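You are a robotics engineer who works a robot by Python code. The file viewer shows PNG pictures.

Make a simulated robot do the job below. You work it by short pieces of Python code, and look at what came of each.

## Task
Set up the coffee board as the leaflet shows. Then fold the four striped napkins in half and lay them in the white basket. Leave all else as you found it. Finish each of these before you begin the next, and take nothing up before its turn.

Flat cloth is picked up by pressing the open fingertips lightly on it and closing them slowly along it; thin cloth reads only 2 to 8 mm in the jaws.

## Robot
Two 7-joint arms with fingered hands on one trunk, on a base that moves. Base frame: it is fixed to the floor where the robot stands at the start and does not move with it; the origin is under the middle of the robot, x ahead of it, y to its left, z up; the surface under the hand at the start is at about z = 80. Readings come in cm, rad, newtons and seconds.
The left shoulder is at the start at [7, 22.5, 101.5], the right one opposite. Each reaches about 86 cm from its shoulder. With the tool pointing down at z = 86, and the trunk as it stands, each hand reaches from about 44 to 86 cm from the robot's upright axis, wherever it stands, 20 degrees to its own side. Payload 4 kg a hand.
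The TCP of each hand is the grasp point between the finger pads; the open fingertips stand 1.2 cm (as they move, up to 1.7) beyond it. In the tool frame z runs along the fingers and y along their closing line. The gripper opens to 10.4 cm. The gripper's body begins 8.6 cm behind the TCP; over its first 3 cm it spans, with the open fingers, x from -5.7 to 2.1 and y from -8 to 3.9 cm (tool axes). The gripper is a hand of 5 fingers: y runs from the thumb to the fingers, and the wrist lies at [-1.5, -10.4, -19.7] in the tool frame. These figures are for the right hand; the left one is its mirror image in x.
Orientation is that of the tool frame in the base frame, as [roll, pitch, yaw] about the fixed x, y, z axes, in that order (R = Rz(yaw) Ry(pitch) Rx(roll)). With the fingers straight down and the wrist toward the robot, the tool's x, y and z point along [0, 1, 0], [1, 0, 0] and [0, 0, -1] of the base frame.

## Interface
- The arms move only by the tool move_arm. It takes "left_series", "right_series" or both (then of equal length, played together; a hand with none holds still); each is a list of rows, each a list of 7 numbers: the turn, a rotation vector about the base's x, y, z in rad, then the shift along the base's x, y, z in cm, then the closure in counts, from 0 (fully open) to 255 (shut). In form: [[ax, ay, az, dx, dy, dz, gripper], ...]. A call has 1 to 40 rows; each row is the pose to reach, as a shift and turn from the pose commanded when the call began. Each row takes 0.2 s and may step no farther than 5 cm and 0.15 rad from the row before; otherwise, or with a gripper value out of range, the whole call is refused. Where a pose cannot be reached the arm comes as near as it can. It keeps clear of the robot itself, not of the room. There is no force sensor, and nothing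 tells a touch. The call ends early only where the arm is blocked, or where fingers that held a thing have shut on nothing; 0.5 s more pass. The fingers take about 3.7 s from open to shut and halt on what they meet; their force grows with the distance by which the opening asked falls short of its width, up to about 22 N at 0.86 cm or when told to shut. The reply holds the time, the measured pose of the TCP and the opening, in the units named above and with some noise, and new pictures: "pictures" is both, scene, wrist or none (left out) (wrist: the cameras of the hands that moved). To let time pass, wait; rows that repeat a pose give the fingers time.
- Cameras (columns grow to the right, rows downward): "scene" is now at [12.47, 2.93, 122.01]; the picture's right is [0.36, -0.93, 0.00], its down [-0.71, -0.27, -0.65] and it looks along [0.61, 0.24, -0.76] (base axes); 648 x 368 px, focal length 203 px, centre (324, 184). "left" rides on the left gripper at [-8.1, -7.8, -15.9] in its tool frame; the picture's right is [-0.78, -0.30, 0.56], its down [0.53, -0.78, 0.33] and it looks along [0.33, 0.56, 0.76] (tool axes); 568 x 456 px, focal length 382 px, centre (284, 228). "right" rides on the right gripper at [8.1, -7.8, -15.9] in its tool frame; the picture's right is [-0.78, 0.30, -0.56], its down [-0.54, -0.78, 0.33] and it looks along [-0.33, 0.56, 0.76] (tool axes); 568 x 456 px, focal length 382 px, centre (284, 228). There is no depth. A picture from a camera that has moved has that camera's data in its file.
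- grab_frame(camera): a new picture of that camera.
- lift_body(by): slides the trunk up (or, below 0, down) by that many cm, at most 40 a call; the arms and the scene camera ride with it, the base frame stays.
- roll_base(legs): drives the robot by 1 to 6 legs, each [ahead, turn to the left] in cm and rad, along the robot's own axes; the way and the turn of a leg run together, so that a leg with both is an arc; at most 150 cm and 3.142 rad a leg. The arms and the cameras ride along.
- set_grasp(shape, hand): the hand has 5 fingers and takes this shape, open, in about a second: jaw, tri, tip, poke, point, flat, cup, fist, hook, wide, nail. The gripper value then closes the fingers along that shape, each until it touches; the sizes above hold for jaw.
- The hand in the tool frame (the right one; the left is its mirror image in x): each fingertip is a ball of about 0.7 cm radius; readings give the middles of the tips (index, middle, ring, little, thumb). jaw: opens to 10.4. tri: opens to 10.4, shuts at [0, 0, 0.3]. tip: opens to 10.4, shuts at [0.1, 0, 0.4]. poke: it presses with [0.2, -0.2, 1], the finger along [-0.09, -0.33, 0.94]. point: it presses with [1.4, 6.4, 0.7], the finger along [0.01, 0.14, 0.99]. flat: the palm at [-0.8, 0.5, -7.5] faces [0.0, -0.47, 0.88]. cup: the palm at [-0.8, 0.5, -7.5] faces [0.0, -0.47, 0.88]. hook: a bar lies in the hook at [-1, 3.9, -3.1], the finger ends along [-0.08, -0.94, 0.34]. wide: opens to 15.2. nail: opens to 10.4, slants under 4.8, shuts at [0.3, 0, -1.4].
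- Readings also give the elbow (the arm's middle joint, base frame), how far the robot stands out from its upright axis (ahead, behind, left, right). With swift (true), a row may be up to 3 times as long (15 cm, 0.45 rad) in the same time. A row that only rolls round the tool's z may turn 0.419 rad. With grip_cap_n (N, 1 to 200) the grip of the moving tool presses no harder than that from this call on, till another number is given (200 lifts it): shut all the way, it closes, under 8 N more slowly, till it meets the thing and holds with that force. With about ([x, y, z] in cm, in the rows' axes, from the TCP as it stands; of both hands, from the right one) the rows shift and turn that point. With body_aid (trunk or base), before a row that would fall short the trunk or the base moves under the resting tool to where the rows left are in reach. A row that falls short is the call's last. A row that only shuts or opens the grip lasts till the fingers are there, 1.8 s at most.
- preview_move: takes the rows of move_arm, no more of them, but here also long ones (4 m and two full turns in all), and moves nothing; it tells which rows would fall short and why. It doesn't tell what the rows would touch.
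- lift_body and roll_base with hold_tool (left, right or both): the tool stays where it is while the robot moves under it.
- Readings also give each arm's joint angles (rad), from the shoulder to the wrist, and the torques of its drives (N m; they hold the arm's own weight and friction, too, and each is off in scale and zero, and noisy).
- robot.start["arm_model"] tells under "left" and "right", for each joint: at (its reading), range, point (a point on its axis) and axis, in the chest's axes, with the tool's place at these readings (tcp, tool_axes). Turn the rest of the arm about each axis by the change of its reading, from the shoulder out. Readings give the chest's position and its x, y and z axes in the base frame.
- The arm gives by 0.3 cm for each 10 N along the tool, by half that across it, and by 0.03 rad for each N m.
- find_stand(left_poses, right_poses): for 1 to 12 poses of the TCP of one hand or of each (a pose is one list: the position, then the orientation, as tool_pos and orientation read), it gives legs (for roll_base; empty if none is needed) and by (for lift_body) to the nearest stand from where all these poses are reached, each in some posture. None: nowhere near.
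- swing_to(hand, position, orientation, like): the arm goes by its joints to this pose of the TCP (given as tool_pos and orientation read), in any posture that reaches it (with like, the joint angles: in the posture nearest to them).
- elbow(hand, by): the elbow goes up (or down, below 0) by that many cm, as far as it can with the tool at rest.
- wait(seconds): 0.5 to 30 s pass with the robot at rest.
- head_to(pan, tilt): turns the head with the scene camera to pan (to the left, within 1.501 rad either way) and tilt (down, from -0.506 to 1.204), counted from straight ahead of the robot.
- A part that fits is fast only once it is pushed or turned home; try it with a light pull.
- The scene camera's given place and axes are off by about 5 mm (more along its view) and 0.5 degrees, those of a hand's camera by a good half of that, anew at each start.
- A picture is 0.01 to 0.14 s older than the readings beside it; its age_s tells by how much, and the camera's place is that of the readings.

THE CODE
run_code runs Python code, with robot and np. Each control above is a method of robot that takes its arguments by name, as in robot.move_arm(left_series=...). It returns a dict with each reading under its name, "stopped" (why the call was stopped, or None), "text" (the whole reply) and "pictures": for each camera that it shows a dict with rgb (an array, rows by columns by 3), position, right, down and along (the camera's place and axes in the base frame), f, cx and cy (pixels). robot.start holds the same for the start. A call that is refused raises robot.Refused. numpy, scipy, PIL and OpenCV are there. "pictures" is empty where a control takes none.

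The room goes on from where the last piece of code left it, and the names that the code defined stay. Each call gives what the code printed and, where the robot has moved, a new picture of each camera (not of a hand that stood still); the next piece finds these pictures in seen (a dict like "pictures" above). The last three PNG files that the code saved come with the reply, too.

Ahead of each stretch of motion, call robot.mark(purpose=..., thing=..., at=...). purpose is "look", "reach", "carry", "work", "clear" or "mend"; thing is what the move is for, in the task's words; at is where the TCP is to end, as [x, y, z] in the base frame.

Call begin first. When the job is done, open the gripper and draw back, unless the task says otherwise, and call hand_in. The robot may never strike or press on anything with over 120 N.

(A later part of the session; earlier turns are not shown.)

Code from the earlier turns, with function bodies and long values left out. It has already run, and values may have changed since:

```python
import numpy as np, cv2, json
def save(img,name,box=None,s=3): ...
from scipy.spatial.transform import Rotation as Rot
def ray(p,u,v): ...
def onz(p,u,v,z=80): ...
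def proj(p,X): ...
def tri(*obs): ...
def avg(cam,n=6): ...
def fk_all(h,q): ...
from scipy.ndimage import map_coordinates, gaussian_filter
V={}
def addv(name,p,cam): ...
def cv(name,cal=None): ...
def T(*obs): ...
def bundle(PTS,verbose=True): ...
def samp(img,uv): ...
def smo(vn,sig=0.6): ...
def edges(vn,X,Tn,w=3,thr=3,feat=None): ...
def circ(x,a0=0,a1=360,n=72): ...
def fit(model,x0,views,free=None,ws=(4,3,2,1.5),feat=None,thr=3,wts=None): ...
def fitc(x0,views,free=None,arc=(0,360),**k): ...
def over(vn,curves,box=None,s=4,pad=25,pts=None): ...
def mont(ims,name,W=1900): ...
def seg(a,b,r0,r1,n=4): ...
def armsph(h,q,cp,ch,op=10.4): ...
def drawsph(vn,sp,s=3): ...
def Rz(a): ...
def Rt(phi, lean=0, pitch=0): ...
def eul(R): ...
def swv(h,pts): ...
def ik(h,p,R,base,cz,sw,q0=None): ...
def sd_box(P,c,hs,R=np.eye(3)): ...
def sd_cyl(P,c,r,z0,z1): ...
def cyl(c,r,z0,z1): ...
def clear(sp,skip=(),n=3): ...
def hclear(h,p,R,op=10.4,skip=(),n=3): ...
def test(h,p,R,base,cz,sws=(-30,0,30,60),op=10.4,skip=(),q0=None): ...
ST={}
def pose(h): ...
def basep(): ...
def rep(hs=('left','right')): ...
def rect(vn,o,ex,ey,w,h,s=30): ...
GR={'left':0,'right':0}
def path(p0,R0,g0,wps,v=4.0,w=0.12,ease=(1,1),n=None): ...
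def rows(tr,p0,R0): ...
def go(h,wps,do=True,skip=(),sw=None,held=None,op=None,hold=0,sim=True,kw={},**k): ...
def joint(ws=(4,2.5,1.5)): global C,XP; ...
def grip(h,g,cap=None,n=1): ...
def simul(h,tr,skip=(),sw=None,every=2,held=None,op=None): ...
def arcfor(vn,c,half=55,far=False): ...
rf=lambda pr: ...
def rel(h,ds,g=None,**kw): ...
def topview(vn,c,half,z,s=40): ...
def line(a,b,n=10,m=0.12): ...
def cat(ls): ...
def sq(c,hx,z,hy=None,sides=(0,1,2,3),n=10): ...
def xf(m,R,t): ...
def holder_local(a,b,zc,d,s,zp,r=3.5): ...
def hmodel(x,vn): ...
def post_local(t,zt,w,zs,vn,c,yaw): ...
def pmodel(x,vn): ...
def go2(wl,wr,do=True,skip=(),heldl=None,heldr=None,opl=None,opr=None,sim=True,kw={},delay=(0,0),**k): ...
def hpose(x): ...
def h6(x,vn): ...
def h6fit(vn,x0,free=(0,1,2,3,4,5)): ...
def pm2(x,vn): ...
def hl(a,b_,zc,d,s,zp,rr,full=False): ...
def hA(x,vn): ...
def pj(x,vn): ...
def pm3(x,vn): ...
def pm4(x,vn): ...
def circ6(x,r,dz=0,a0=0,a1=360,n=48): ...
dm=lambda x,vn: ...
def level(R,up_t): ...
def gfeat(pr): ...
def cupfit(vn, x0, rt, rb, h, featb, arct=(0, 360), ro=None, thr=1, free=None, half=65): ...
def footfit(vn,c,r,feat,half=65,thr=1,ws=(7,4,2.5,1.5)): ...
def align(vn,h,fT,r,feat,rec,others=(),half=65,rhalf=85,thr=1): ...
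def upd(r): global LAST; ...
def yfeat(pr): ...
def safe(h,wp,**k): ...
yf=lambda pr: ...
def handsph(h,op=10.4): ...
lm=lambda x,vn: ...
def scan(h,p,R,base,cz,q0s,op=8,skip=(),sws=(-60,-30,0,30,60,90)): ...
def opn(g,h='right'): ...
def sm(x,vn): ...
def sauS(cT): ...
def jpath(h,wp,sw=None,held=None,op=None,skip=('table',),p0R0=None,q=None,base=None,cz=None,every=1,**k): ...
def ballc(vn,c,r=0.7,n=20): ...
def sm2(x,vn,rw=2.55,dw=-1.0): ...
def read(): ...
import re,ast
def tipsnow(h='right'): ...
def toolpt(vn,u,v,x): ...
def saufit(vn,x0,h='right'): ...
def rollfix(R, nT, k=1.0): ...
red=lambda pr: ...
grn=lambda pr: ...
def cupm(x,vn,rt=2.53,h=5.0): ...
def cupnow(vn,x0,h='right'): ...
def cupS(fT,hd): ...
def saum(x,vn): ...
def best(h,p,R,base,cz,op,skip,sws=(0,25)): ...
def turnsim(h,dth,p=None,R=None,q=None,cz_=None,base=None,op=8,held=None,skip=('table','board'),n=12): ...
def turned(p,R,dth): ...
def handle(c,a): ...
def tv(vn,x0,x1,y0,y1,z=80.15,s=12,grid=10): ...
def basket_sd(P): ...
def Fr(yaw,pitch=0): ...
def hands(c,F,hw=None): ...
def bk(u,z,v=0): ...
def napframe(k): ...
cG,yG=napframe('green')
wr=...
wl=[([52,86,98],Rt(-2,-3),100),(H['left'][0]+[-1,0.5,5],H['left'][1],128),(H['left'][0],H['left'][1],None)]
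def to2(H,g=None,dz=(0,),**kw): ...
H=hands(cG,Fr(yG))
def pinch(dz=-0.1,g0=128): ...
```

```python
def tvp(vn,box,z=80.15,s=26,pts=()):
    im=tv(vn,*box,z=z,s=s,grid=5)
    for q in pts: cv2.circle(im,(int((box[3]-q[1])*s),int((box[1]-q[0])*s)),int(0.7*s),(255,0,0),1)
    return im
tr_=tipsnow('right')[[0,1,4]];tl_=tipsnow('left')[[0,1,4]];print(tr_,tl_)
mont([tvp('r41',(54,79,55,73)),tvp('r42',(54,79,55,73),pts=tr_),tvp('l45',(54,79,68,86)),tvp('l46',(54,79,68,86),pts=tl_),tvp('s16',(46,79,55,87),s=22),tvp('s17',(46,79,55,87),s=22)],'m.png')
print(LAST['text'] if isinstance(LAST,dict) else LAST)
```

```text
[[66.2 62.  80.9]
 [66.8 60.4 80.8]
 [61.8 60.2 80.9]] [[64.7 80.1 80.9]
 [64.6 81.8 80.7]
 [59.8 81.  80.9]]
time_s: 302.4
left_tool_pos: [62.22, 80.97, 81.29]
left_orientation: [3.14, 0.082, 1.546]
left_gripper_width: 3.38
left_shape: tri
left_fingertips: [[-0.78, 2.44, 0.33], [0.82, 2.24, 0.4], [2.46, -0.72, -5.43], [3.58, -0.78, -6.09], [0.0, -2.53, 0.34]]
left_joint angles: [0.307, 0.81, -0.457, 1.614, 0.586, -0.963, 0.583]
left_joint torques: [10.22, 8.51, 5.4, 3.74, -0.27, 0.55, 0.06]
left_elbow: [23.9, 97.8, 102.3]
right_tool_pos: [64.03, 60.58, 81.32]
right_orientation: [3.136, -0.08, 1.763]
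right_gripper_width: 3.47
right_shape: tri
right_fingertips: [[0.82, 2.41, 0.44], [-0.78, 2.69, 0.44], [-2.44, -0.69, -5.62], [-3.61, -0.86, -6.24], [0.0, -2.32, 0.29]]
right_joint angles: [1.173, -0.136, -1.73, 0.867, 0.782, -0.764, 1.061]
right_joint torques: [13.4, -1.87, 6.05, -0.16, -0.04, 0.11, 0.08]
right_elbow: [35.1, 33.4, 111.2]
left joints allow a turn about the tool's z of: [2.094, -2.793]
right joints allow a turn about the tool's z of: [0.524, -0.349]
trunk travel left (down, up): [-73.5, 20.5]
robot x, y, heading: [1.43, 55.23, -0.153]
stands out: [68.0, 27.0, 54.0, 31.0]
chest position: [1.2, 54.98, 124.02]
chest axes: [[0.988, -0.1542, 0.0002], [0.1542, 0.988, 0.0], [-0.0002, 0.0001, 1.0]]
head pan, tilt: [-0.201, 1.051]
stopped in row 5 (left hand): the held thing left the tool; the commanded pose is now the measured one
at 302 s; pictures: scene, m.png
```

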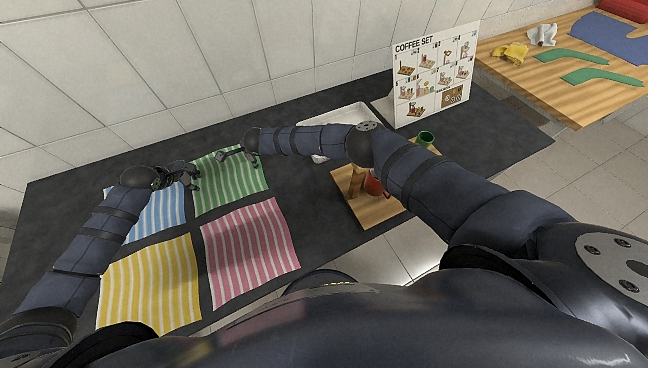

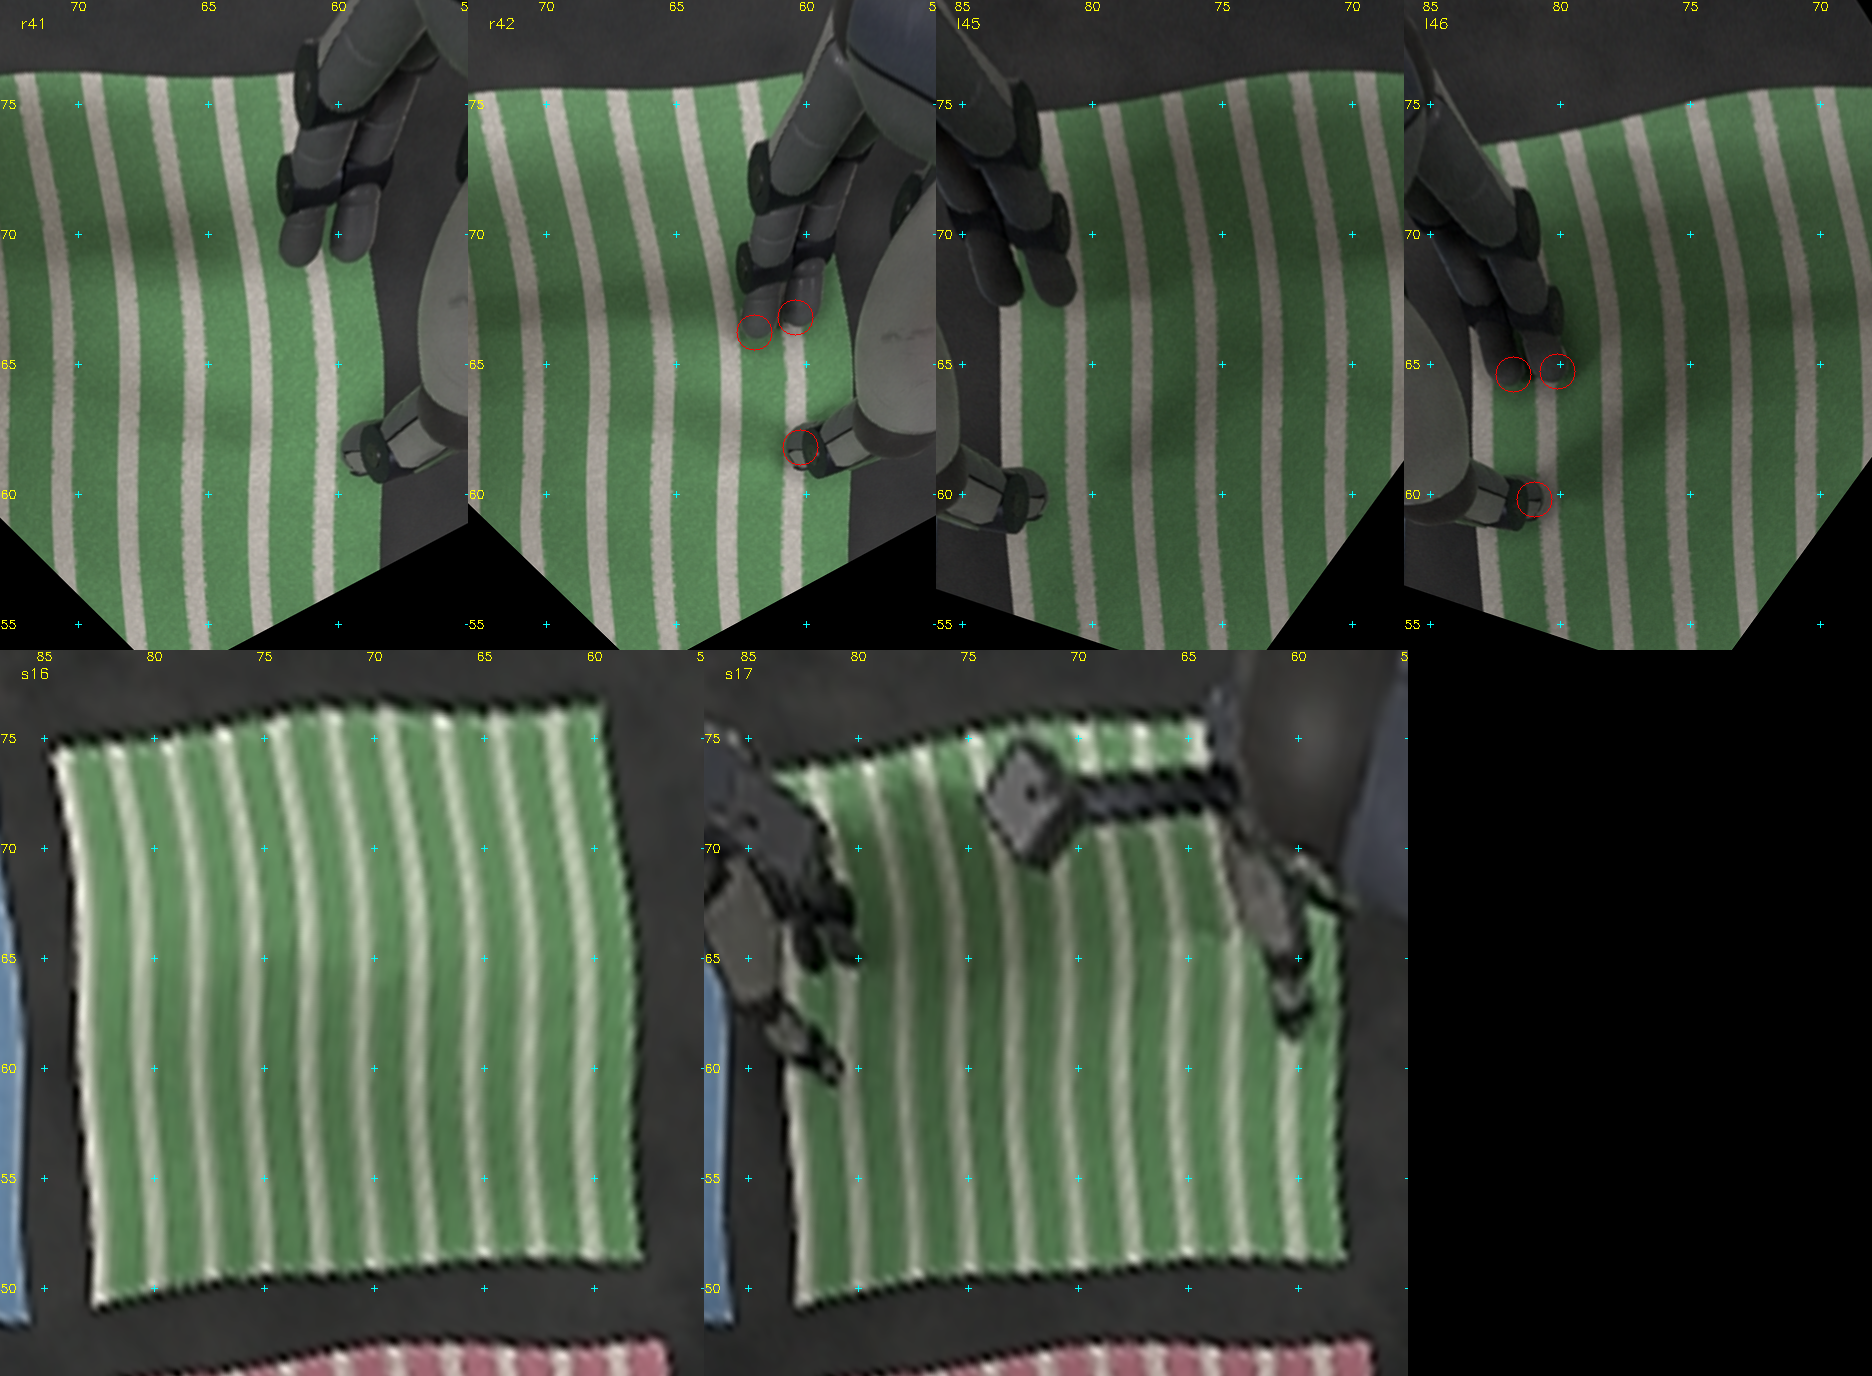

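```python
def hp(vn,box,s=24,z=80.15):
    im=rect(vn,np.array([box[1],box[3],z]),np.array([0,-1.,0]),np.array([-1.,0,0]),box[3]-box[2],box[1]-box[0],s).astype(np.float32).mean(2)
    im=np.log(im+5);return gaussian_filter(im,(1.0,1.0))-gaussian_filter(im,(5,1.0))
def flow(va,vb,box,ys,xs,s=24,w=0.9,sr=1.6):
    A,B=hp(va,box,s),hp(vb,box,s);W=int(w*s);S=int(sr*s);S2=int(0.6*s)
    for y in ys:
        o=[]
        for x in xs:
            i,j=int((box[1]-x)*s),int((box[3]-y)*s)
            t=B[i-W:i+W,j-W:j+W];m=cv2.matchTemplate(A[i-W-S:i+W+S,j-W-S2:j+W+S2],t,cv2.TM_CCOEFF_NORMED);k=np.unravel_index(m.argmax(),m.shape)
            o.append(f'{x}:{(k[0]-S)/s:+.1f},{(k[1]-S2)/s:+.1f}({m.max():.1f})')
        print(va,y,' '.join(o))
flow('r41','r42',(50,80,54,76),[60.5,63,65.5],[56,58,60,62,63,64,65,66,68,70,73])
flow('l45','l46',(50,80,68,88),[80.5,78,75.5],[56,58,60,61,62,63,64,66,68,70])
```

```text
r41 60.5 56:+0.2,+0.0(1.0) 58:-0.0,+0.0(1.0) 60:+0.0,+0.3(0.4) 62:+1.2,-0.5(0.3) 63:+0.8,+0.2(0.3) 64:-0.1,-0.0(0.9) 65:-0.2,-0.0(0.9) 66:+0.8,-0.6(0.3) 68:-0.6,-0.3(0.4) 70:-0.1,+0.0(0.4) 73:-0.1,-0.5(0.4)
r41 63 56:+0.2,+0.1(1.0) 58:-0.0,+0.0(0.9) 60:-0.0,-0.0(0.9) 62:-0.1,-0.0(0.8) 63:-0.1,-0.0(0.8) 64:-0.1,-0.0(0.8) 65:-0.2,-0.0(0.8) 66:-0.2,-0.0(0.5) 68:-1.1,+0.4(0.6) 70:-0.8,+0.3(0.3) 73:-0.0,+0.0(0.6)
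r41 65.5 56:-0.0,-0.0(1.0) 58:-0.0,-0.0(1.0) 60:-0.0,-0.0(0.9) 62:-0.1,-0.0(0.9) 63:-0.1,-0.0(0.9) 64:-0.1,-0.1(0.8) 65:-0.2,-0.0(0.8) 66:-0.2,-0.0(0.8) 68:-0.4,+0.0(0.8) 70:-0.4,+0.1(0.8) 73:-0.4,+0.2(0.9)
l45 80.5 56:-0.0,-0.1(0.8) 58:-0.1,-0.1(0.7) 60:-1.3,-0.1(0.3) 61:-0.4,-0.1(0.4) 62:-0.6,-0.1(0.4) 63:-0.8,-0.1(0.3) 64:-0.3,+0.4(0.3) 66:-1.0,-0.2(0.4) 68:+1.6,+0.2(0.3) 70:-0.2,-0.0(0.5)
l45 78 56:-0.0,-0.0(0.8) 58:-0.1,-0.1(0.8) 60:-0.2,-0.1(0.6) 61:-0.3,-0.1(0.5) 62:-0.4,-0.1(0.5) 63:-0.5,-0.1(0.6) 64:-0.7,-0.1(0.5) 66:-0.8,-0.0(0.4) 68:-0.9,+0.0(0.6) 70:-1.0,+0.1(0.6)
l45 75.5 56:-0.0,-0.0(0.9) 58:-0.1,-0.1(0.9) 60:-0.2,-0.1(0.8) 61:-0.2,-0.1(0.7) 62:-0.3,-0.1(0.6) 63:-0.4,-0.1(0.6) 64:-0.5,-0.0(0.6) 66:-0.7,+0.0(0.6) 68:-0.8,+0.0(0.7) 70:-0.8,+0.1(0.5)
at 302 s; pictures: none, as the robot has not moved
```

```python
def seq2(items,**kw):
    # items: list of (H,g); resumes after a false 'left the tool' stop
    i=0
    while i<len(items):
        rw={h+'_series':rows([(H[h][0],H[h][1],g) for H,g in items[i:]],*pose(h)) for h in ('left','right')}
        r=upd(robot.move_arm(**rw,**kw))
        if not r['stopped']: break
        print('stop',r['stopped'],ST['left_gripper_width'],ST['right_gripper_width'])
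        if 'left the tool' not in r['stopped']: break
        i+=int(re.search(r'row (\d+)',r['stopped']).group(1))
    H,g=items[-1]
    for h in H: GR[h]=g;print(h,'off',pose(h)[0]-H[h][0],ST[h+'_gripper_width'],ST[h+'_fingertips'])
    print('t',ST['time_s']);return r
def HF(c,z,yaw,pitch=0): return hands(np.r_[c[:2],z],Fr(yaw,pitch))
robot.mark(purpose='mend',thing='green striped napkin',at=list(map(float,H['right'][0])))
seq2([(HF(cG,81.3,yG,0.3),150),(HF(cG,81.32,yG,0.6),128),(HF(cG,81.34,yG,1.2),112),(HF(cG,81.3,yG,1.8),112),(HF(cG,81.12,yG,2.2),112),(HF(cG,81.0,yG,2.2),112)],grip_cap_n=20)
addv('r43',avg('right',4),'right');addv('l47',avg('left',4),'left');rep()
robot.mark(purpose='work',thing='green striped napkin',at=list(map(float,H['right'][0])))
seq2([(HF(cG,81.0-0.004*i,yG,2.2+0.05*i),g) for i,g in enumerate(range(121,190,9))])
addv('r44',avg('right',4),'right');addv('l48',avg('left',4),'left')
flow('r43','r44',(50,80,54,76),[63],[56,58,60,62,63,64,65,66,68,70,73],sr=2)
flow('l47','l48',(50,80,68,88),[78],[56,58,60,61,62,63,64,66,68,70],sr=2)
save(V['r44']['rgb'],'a.png',s=2);save(V['l48']['rgb'],'b.png',s=2)
```

```text
NOTE ["left joints allow a turn about the tool's z of: [2.269, -2.967]", "right joints allow a turn about the tool's z of: [0.524, -0.349]"]
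left off [ 0.18 -0.05  0.32] 5.7 [[-0.78, 3.62, 0.34], [0.77, 3.69, 0.39], [2.46, -0.72, -5.43], [3.58, -0.78, -6.09], [0.06, -3.61, 0.38]]
right off [0.05 0.06 0.32] 5.75 [[0.94, 3.59, 0.41], [-0.87, 3.65, 0.38], [-2.48, -0.6, -5.43], [-3.61, -0.86, -6.24], [-0.01, -3.61, 0.32]]
t 304.1
t 304.1 stopped None base [ 1.15 54.95 -0.15] cz 123.97
left [62.48 80.97 81.32] phi -1.4 z [ 0.04 -0.09 -1.  ] w 5.7 q [ 0.29  0.81 -0.45  1.62  0.56 -0.92  0.59] elb [23.4, 97.8, 102.0] sw -30
   tq [7.9, 7.47, 3.69, 2.86, 0.06, 0.07, -0.02] [(0.3, 'table', 11), (22.6, 'wall', 8), (35.3, 'basket', 47)]
right [63.99 60.74 81.32] phi 10.4 z [ 0.01  0.09 -1.  ] w 5.75 q [ 1.1  -0.12 -1.6   0.89  0.64 -0.8   1.04] elb [34.2, 33.0, 109.2] sw -14
   tq [11.41, -2.08, 4.45, 0.61, 0.29, -0.05, 0.06] [(0.3, 'table', 11), (2.0, 'holder', 59), (2.1, 'post', 59)]
NOTE ["left joints allow a turn about the tool's z of: [2.269, -2.967]", "right joints allow a turn about the tool's z of: [0.524, -0.349]"]
left off [-0.35 -0.03  0.38] 3.01 [[-0.8, 2.08, 0.42], [0.85, 2.13, 0.43], [2.46, -0.72, -5.43], [3.58, -0.78, -6.09], [0.01, -2.9, 0.27]]
right off [-0.3   0.07  0.32] 2.53 [[0.93, 1.78, 0.33], [-0.88, 1.55, 0.3], [-2.49, -0.66, -6.08], [-3.78, -0.67, -6.71], [0.03, -2.01, 0.21]]
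t 307.9
r43 63 56:-0.3,-0.1(1.0) 58:+0.8,+0.0(0.7) 60:+0.7,+0.1(0.5) 62:+0.5,+0.2(0.7) 63:+0.5,+0.1(0.6) 64:+0.5,+0.1(0.3) 65:-2.0,-0.5(0.4) 66:+0.6,-0.5(0.4) 68:-0.2,+0.4(0.4) 70:+1.4,-0.5(0.4) 73:+1.4,-0.6(0.6)
l47 78 56:+0.3,+0.0(0.7) 58:+0.2,+0.0(0.6) 60:+0.1,+0.0(0.8) 61:+0.1,+0.0(0.8) 62:+0.0,+0.0(0.7) 63:+0.0,+0.0(0.7) 64:+0.0,+0.0(0.7) 66:+0.0,+0.0(0.7) 68:-0.0,+0.0(0.5) 70:+0.0,+0.0(0.7)
at 308 s; pictures: scene, right, left, a.png, b.png
```

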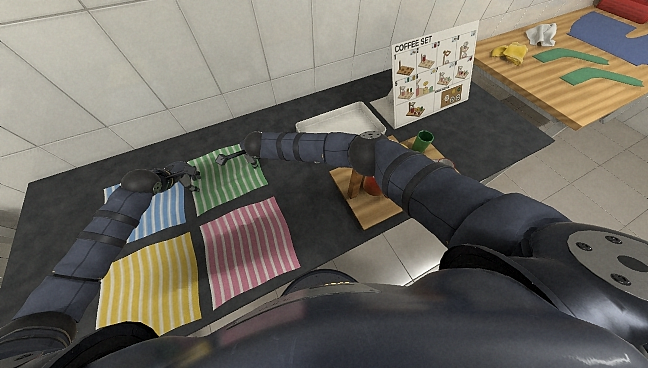

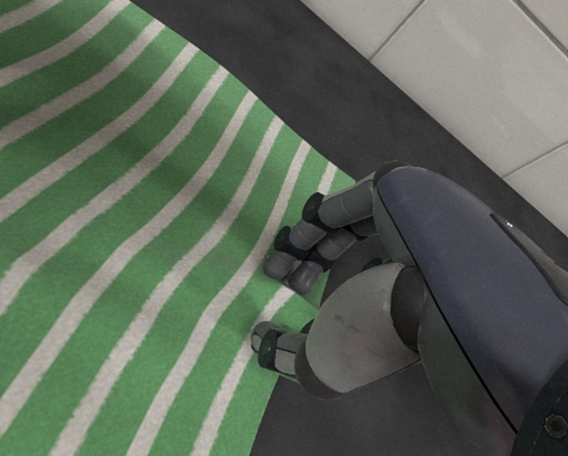

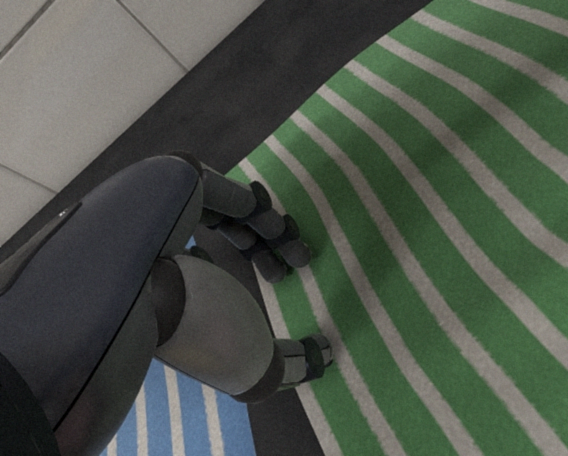

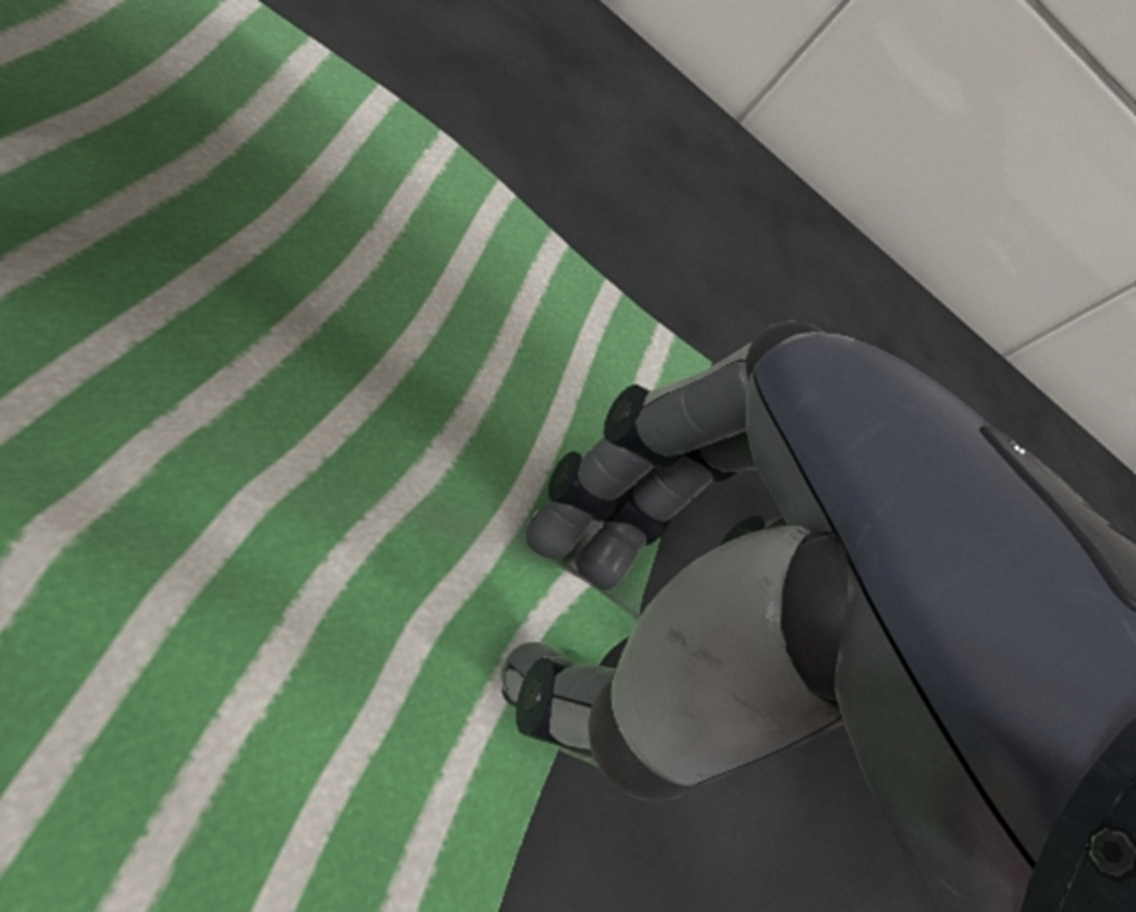

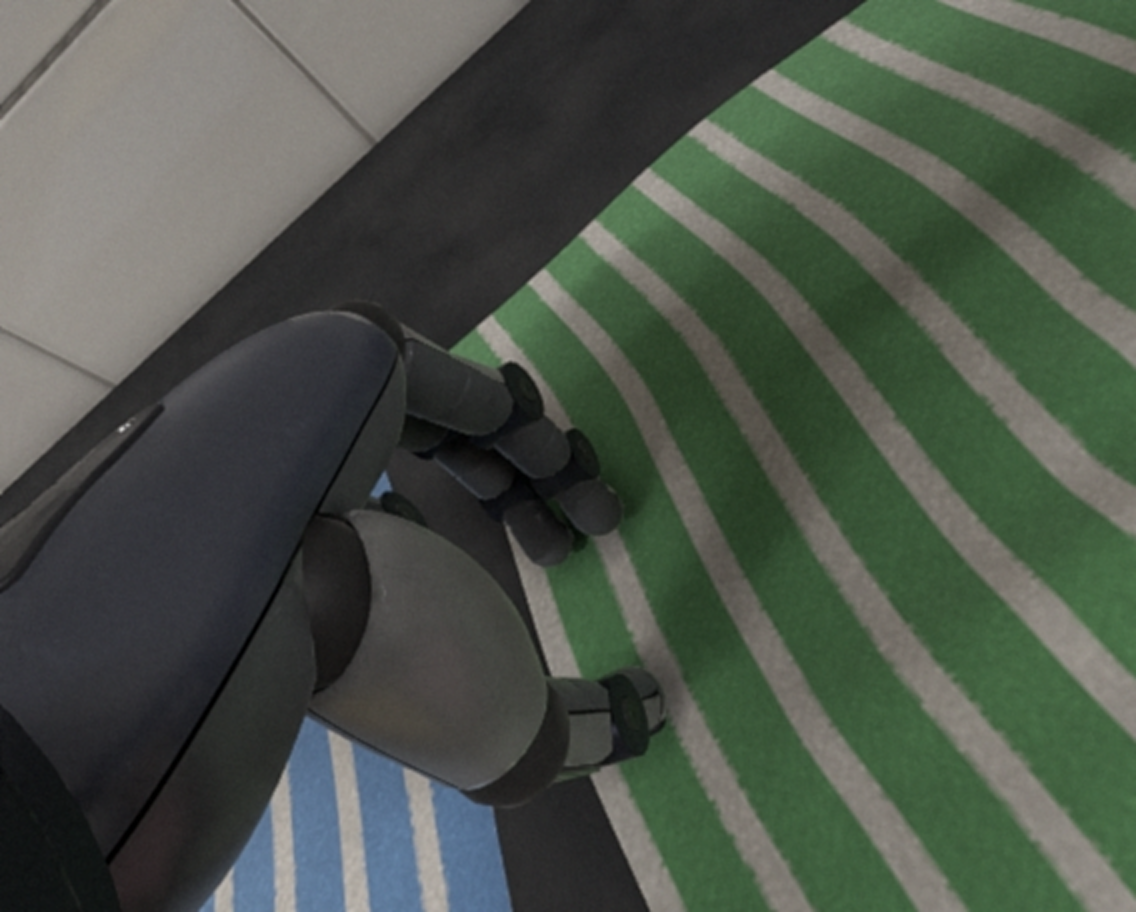

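```python
rep()
flow('l45','l47',(50,80,68,88),[78],[56,58,60,61,62,63,64,66,68,70],sr=2)
flow('l45','l48',(50,80,68,88),[78,75.5],[56,58,60,61,62,63,64,66,68,70],sr=2)
flow('r41','r43',(50,80,54,76),[63,65.5],[56,58,60,62,63,64,65,66,68,70,73],sr=2)
flow('r41','r44',(50,80,54,76),[63,65.5],[56,58,60,62,63,64,65,66,68,70,73],sr=2)
addv('s18',avg('scene',6),'scene')
tr_=tipsnow('right')[[0,1,4]];tl_=tipsnow('left')[[0,1,4]];print(tr_,tl_)
mont([tvp('r43',(54,79,55,73)),tvp('r44',(54,79,55,73),pts=tr_),tvp('l47',(54,79,68,86)),tvp('l48',(54,79,68,86),pts=tl_),tvp('s18',(46,79,55,87),s=22)],'m.png')
```

```text
t 307.9 stopped None base [ 0.84 54.89 -0.15] cz 123.97
left [61.95 80.99 81.35] phi -1.4 z [ 0.04 -0.08 -1.  ] w 3.01 q [ 0.28  0.81 -0.44  1.63  0.55 -0.93  0.6 ] elb [23.2, 98.0, 102.0] sw -30
   tq [7.44, 7.16, 3.38, 1.31, -0.59, 0.51, -0.05] [(0.2, 'table', 11), (23.8, 'wall', 8), (35.2, 'basket', 47)]
right [63.64 60.75 81.29] phi 10.8 z [ 0.03  0.09 -1.  ] w 2.53 q [ 1.1  -0.12 -1.6   0.91  0.62 -0.8   1.06] elb [34.1, 32.9, 109.0] sw -13
   tq [10.24, -0.82, 3.49, -0.66, -0.26, -0.16, 0.03] [(0.1, 'table', 11), (1.8, 'holder', 59), (1.8, 'post', 59)]
l45 78 56:-0.1,-0.2(0.8) 58:-0.1,-0.1(0.8) 60:-0.2,-0.1(0.8) 61:-0.2,-0.0(0.7) 62:-0.2,-0.0(0.7) 63:-0.2,+0.0(0.7) 64:-0.2,+0.0(0.8) 66:-0.3,+0.0(0.5) 68:-0.4,-0.0(0.6) 70:-0.5,-0.0(0.7)
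l45 78 56:+0.2,-0.1(0.6) 58:+0.1,-0.1(0.5) 60:-0.0,-0.1(0.6) 61:-0.1,-0.0(0.7) 62:-0.2,+0.0(0.6) 63:-0.2,+0.0(0.7) 64:-0.2,+0.0(0.7) 66:-0.3,+0.0(0.7) 68:-0.4,-0.0(0.5) 70:-0.5,+0.0(0.7)
l45 75.5 56:+0.4,-0.1(0.8) 58:+0.3,-0.1(0.4) 60:+0.0,-0.0(0.8) 61:-0.0,-0.0(0.8) 62:-0.1,+0.0(0.7) 63:-0.1,+0.0(0.7) 64:-0.2,+0.0(0.8) 66:-0.2,+0.0(0.8) 68:-0.3,+0.0(0.8) 70:-0.4,+0.0(0.6)
r41 63 56:+0.5,-0.2(1.0) 58:+0.4,-0.1(0.9) 60:+0.4,+0.0(0.8) 62:+0.4,+0.0(0.8) 63:+0.4,+0.0(0.8) 64:+0.4,+0.1(0.8) 65:+0.3,+0.1(0.7) 66:+0.2,+0.1(0.6) 68:-1.8,+0.6(0.6) 70:-1.9,+0.6(0.7) 73:+1.2,+0.0(0.6)
r41 65.5 56:+0.3,-0.1(0.9) 58:+0.3,-0.1(0.9) 60:+0.3,+0.0(0.9) 62:+0.3,+0.0(0.8) 63:+0.3,+0.0(0.9) 64:+0.3,+0.1(0.8) 65:+0.2,+0.1(0.8) 66:+0.2,+0.1(0.7) 68:+0.0,+0.2(0.7) 70:-0.1,+0.2(0.6) 73:-0.3,+0.2(0.9)
r41 63 56:+0.2,-0.3(1.0) 58:+1.2,-0.1(0.6) 60:+1.0,+0.1(0.4) 62:+0.9,+0.2(0.7) 63:+1.0,+0.2(0.6) 64:+1.0,+0.2(0.4) 65:+0.3,-0.2(0.3) 66:-2.0,+0.6(0.6) 68:-1.8,+0.5(0.5) 70:-0.8,-0.1(0.5) 73:-0.6,+0.0(0.6)
r41 65.5 56:+1.1,-0.2(0.7) 58:+1.0,-0.1(0.8) 60:+0.9,+0.0(0.3) 62:-0.4,+0.2(0.3) 63:+0.4,+0.2(0.4) 64:+0.0,+0.0(0.6) 65:+0.0,+0.1(0.8) 66:-0.0,+0.1(0.9) 68:-0.1,+0.1(0.9) 70:-0.2,+0.1(0.8) 73:-0.2,+0.1(0.9)
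[[65.4 61.8 80.4]
 [65.7 60.1 80.3]
 [61.9 60.3 80.2]] [[64.3 80.2 80.3]
 [64.3 81.9 80.2]
 [59.4 81.1 80. ]]
at 308 s; pictures: scene, m.png
```

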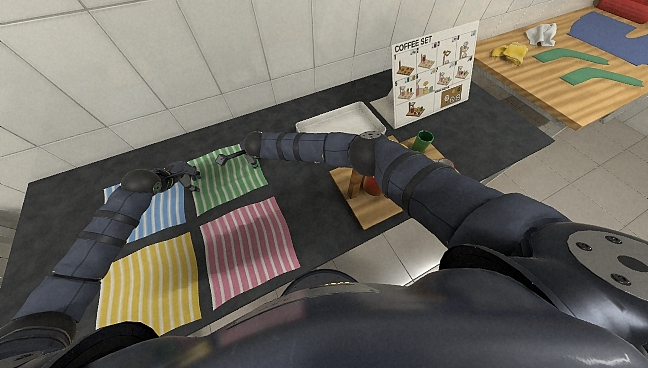

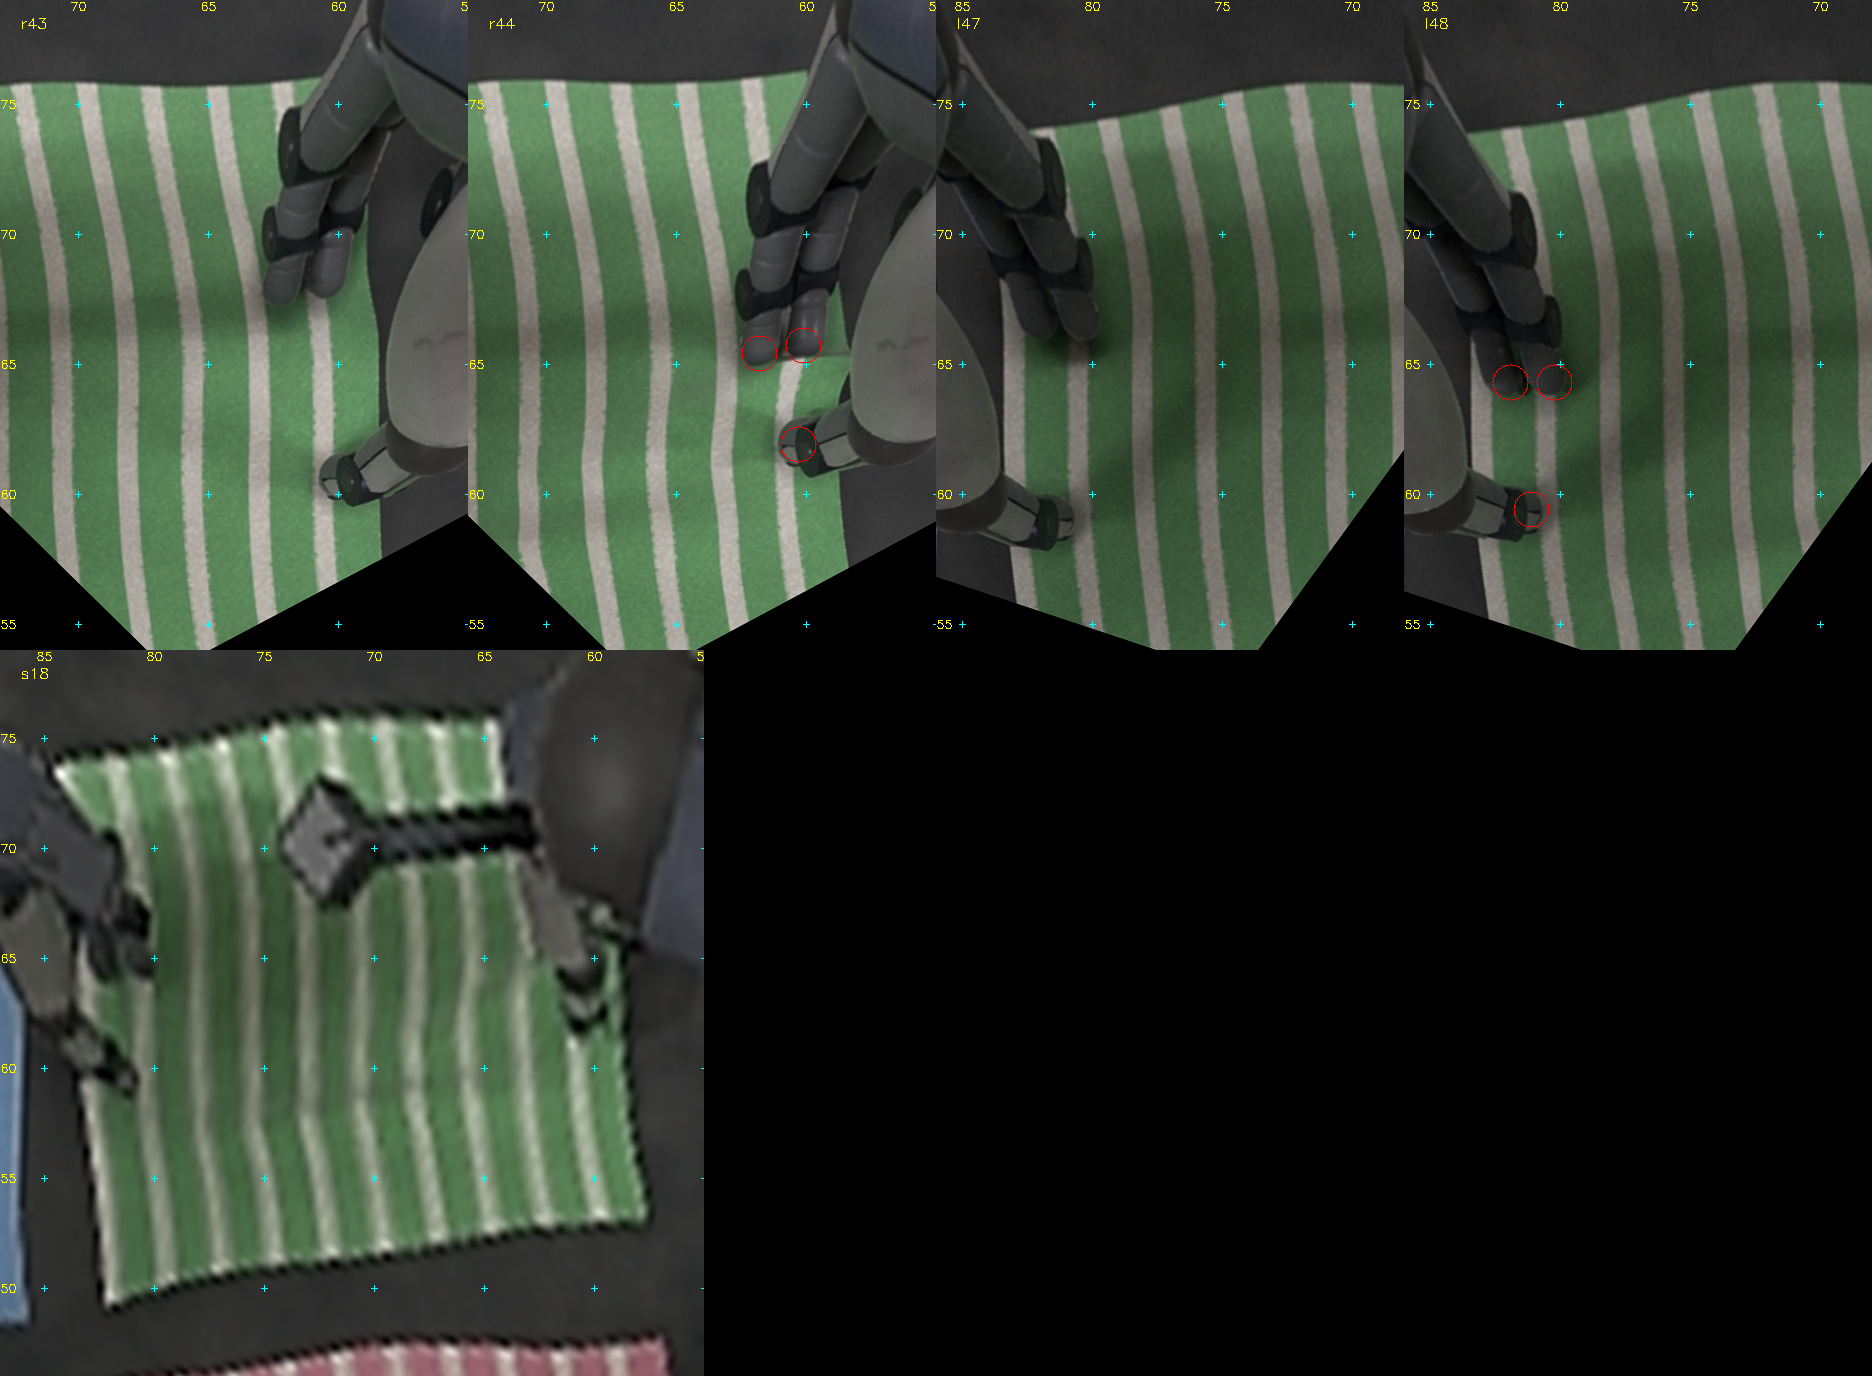

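```python
def cmdpose(h):
    p,R=pose(h);tm=np.array(ST[h+'_fingertips']);tp=tipsnow(h)
    return p+(tp-(tm@R.T+p)).mean(0),R
for h in ('left','right'): print(h,cmdpose(h)[0],pose(h)[0])
CM={h:(cmdpose(h)[0],HF(cG,81,yG,2.55)[h][1]) for h in ('left','right')}
def seq2(items,**kw):
    i=0
    while i<len(items):
        rw={h+'_series':rows([(H[h][0],H[h][1],g) for H,g in items[i:]],*CM[h]) for h in ('left','right')}
        r=upd(robot.move_arm(**rw,**kw))
        if not r['stopped']:
            CM.update(items[-1][0]);break
        print('stop',r['stopped'],ST['left_gripper_width'],ST['right_gripper_width'])
        for h in CM: CM[h]=cmdpose(h)
        if 'left the tool' not in r['stopped']: break
        i+=int(re.search(r'row (\d+)',r['stopped']).group(1))
    H,g=items[-1]
    for h in H:
        GR[h]=g;p,R=pose(h);t=np.array(ST[h+'_fingertips'])[[0,1,4]]
        print(h,'off',p-H[h][0],np.degrees(Rot.from_matrix(R@H[h][1].T).as_rotvec()),'w',ST[h+'_gripper_width'],'y',t[:,1],'z',(t@R.T+p)[:,2])
    print('t',ST['time_s'],'elb',ST['right_elbow']);return r
robot.mark(purpose='mend',thing='green striped napkin',at=list(map(float,H['right'][0])))
seq2([(HF(cG,81.2,yG,2.4),165),(HF(cG,81.3,yG,2.2),140),(HF(cG,81.32,yG,2.0),118),(HF(cG,81.3,yG,1.2),118),(HF(cG,81.1,yG,0.5),118)],grip_cap_n=20)
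addv('r45',avg('right',4),'right');addv('l49',avg('left',4),'left')
robot.mark(purpose='work',thing='green striped napkin',at=list(map(float,H['right'][0])))
seq2([(HF(cG,81.08,yG,0.5),g) for g in (133,148,163)])
addv('r46',avg('right',4),'right');addv('l50',avg('left',4),'left')
flow('r41','r45',(50,80,54,76),[63],[56,58,60,62,63,64,65,66,68,70,73],sr=2)
flow('r45','r46',(50,80,54,76),[63,65.5],[56,58,60,62,63,64,65,66,68,70,73],sr=2)
flow('l45','l49',(50,80,68,88),[78],[56,58,60,61,62,63,64,66,68,70],sr=2)
flow('l49','l50',(50,80,68,88),[78,75.5],[56,58,60,61,62,63,64,66,68,70],sr=2)
```

```text
left [62.19 81.12 80.57] [61.95 80.99 81.35]
right [63.89 60.67 80.54] [63.64 60.75 81.29]
NOTE ["left joints allow a turn about the tool's z of: [2.094, -2.793]", "right joints allow a turn about the tool's z of: [0.524, -0.349]"]
left off [ 0.03 -0.04  0.15] [ 0.24 -0.4   0.02] w 5.41 y [ 3.42  3.47 -3.51] z [81.01 80.8  80.88]
right off [-0.01 -0.06  0.19] [ 0.02 -0.51  0.11] w 5.61 y [ 3.38  3.47 -3.7 ] z [81.02 80.85 80.92]
t 309.5 elb [34.2, 33.1, 109.3]
NOTE ["left joints allow a turn about the tool's z of: [2.094, -2.793]", "right joints allow a turn about the tool's z of: [0.524, -0.349]"]
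left off [-0.02 -0.04  0.17] [ 0.24 -0.28  0.01] w 3.75 y [ 2.52  2.45 -2.55] z [80.98 80.85 80.92]
right off [-0.02  0.01  0.22] [-0.02 -0.64  0.1 ] w 3.73 y [ 2.49  2.5  -2.79] z [80.99 80.79 80.99]
t 312.2 elb [34.2, 33.2, 109.3]
r41 63 56:+0.4,-0.3(1.0) 58:+1.3,-0.1(0.4) 60:-0.9,+0.3(0.2) 62:+0.5,+0.2(0.7) 63:+0.5,+0.2(0.6) 64:+1.8,-0.1(0.3) 65:+0.0,+0.1(0.5) 66:-0.0,+0.1(0.5) 68:-2.0,+0.5(0.7) 70:+0.2,+0.6(0.4) 73:+1.0,-0.1(0.5)
r45 63 56:+0.0,-0.0(1.0) 58:+0.0,-0.6(0.7) 60:-0.2,-0.3(0.6) 62:-0.4,+0.0(0.7) 63:-0.3,-0.0(0.5) 64:-0.3,-0.0(0.4) 65:-0.5,-0.1(0.6) 66:-0.5,-0.2(0.6) 68:-0.9,-0.1(0.8) 70:-1.0,-0.1(0.9) 73:-0.5,-0.2(0.6)
r45 65.5 56:+0.2,+0.0(0.9) 58:+0.0,-0.6(0.6) 60:-0.4,-0.0(0.8) 62:-0.4,-0.1(0.8) 63:-0.5,-0.1(0.7) 64:-0.5,-0.1(0.9) 65:-0.5,-0.1(1.0) 66:-0.5,-0.1(0.9) 68:-0.5,-0.2(0.8) 70:-0.5,-0.2(0.9) 73:-0.5,-0.2(0.9)
l45 78 56:+0.4,-0.1(0.5) 58:+0.1,-0.1(0.4) 60:-0.0,-0.1(0.7) 61:-0.1,-0.1(0.7) 62:-0.1,-0.0(0.7) 63:-0.2,-0.0(0.7) 64:-0.2,-0.0(0.8) 66:-0.3,-0.0(0.7) 68:-0.4,-0.1(0.6) 70:-0.5,-0.0(0.7)
l49 78 56:+0.0,+0.0(0.5) 58:-0.5,+0.0(0.6) 60:-0.5,+0.0(0.7) 61:-0.5,+0.0(0.7) 62:-0.5,+0.0(0.7) 63:-0.5,+0.0(0.8) 64:-0.4,+0.0(0.8) 66:-0.4,-0.0(0.7) 68:-0.4,-0.1(0.7) 70:-0.4,-0.1(0.8)
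l49 75.5 56:+0.0,+0.0(0.6) 58:-0.5,+0.0(0.6) 60:-0.5,+0.0(0.9) 61:-0.5,+0.0(0.9) 62:-0.5,+0.0(0.8) 63:-0.4,-0.0(0.8) 64:-0.4,-0.0(0.8) 66:-0.4,-0.1(0.7) 68:-0.4,-0.1(0.8) 70:-0.4,-0.1(0.6)
at 312 s; pictures: scene, right, left
```

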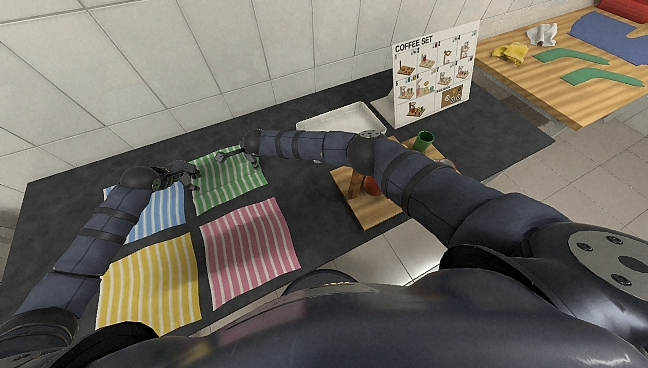

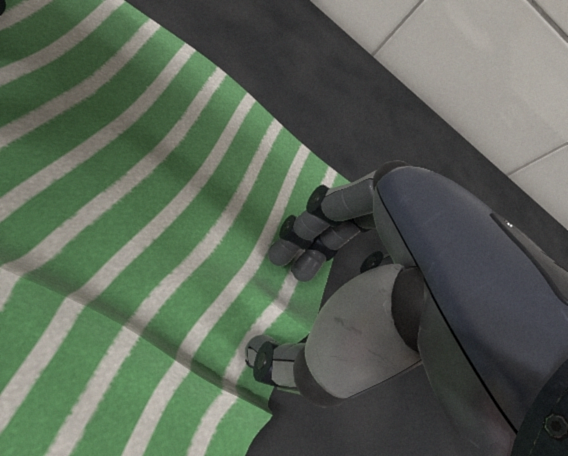

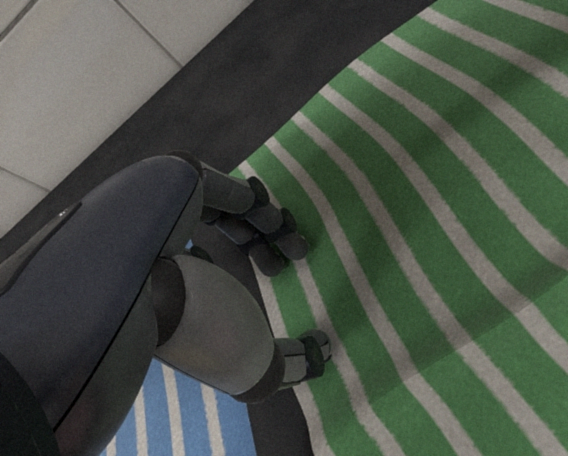

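```python
seq2([(HF(cG,80.98,yG,1.5),163)]+[(HF(cG,80.96,yG,1.6),g) for g in (178,193)])
addv('r47',avg('right',4),'right');addv('l51',avg('left',4),'left')
flow('r46','r47',(50,80,54,76),[63,65.5],[56,58,60,62,63,64,65,66,68,70,73],sr=2)
flow('l50','l51',(50,80,68,88),[78,75.5],[56,58,60,61,62,63,64,66,68,70],sr=2)
save(V['r47']['rgb'],'a.png',box=(150,180,400,440),s=4);save(V['l51']['rgb'],'b.png',box=(170,180,420,440),s=4)
```

```text
NOTE ["left joints allow a turn about the tool's z of: [2.094, -2.793]", "right joints allow a turn about the tool's z of: [0.524, -0.349]"]
left off [ 0.06 -0.08  0.11] [0.02 0.02 0.13] w 2.28 y [ 1.48  1.72 -0.9 ] z [80.84 80.84 81.06]
right off [-0.04 -0.05  0.04] [-0.26  0.03  0.13] w 1.7 y [ 1.01  1.1  -0.78] z [80.91 80.88 81.06]
t 313.7 elb [34.2, 33.1, 109.1]
r46 63 56:+0.0,-0.0(1.0) 58:+0.1,-0.0(0.3) 60:-1.6,+0.5(0.2) 62:-1.7,+0.5(0.3) 63:+1.6,+0.3(0.3) 64:+0.5,+0.2(0.4) 65:+0.4,+0.2(0.4) 66:-1.5,-0.3(0.6) 68:-1.7,-0.3(0.9) 70:-1.1,-0.3(0.4) 73:-0.3,-0.2(0.9)
r46 65.5 56:+0.0,-0.0(0.9) 58:+0.4,-0.6(0.4) 60:+0.5,+0.0(0.5) 62:+0.6,+0.1(0.5) 63:+0.7,+0.1(0.4) 64:-0.2,-0.0(0.6) 65:-0.2,-0.0(0.8) 66:-0.2,-0.0(0.9) 68:-0.2,-0.1(0.8) 70:-0.2,-0.2(0.9) 73:-0.2,-0.2(0.9)
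l50 78 56:+0.0,+0.0(0.9) 58:+0.0,+0.0(0.8) 60:+0.0,+0.0(0.8) 61:+0.0,+0.0(0.7) 62:+0.0,+0.0(0.6) 63:+0.0,+0.0(0.6) 64:-0.0,-0.0(0.6) 66:-0.0,-0.0(0.6) 68:+0.0,-0.0(0.7) 70:+0.0,-0.1(0.7)
l50 75.5 56:+0.0,+0.0(0.9) 58:+0.0,+0.0(0.8) 60:-0.0,+0.0(0.9) 61:-0.0,+0.0(0.9) 62:-0.0,+0.0(0.8) 63:-0.0,+0.0(0.7) 64:-0.0,-0.0(0.8) 66:-0.0,-0.0(0.7) 68:-0.0,-0.1(0.8) 70:+0.0,-0.1(0.7)
at 314 s; pictures: scene, right, left, a.png, b.png
```

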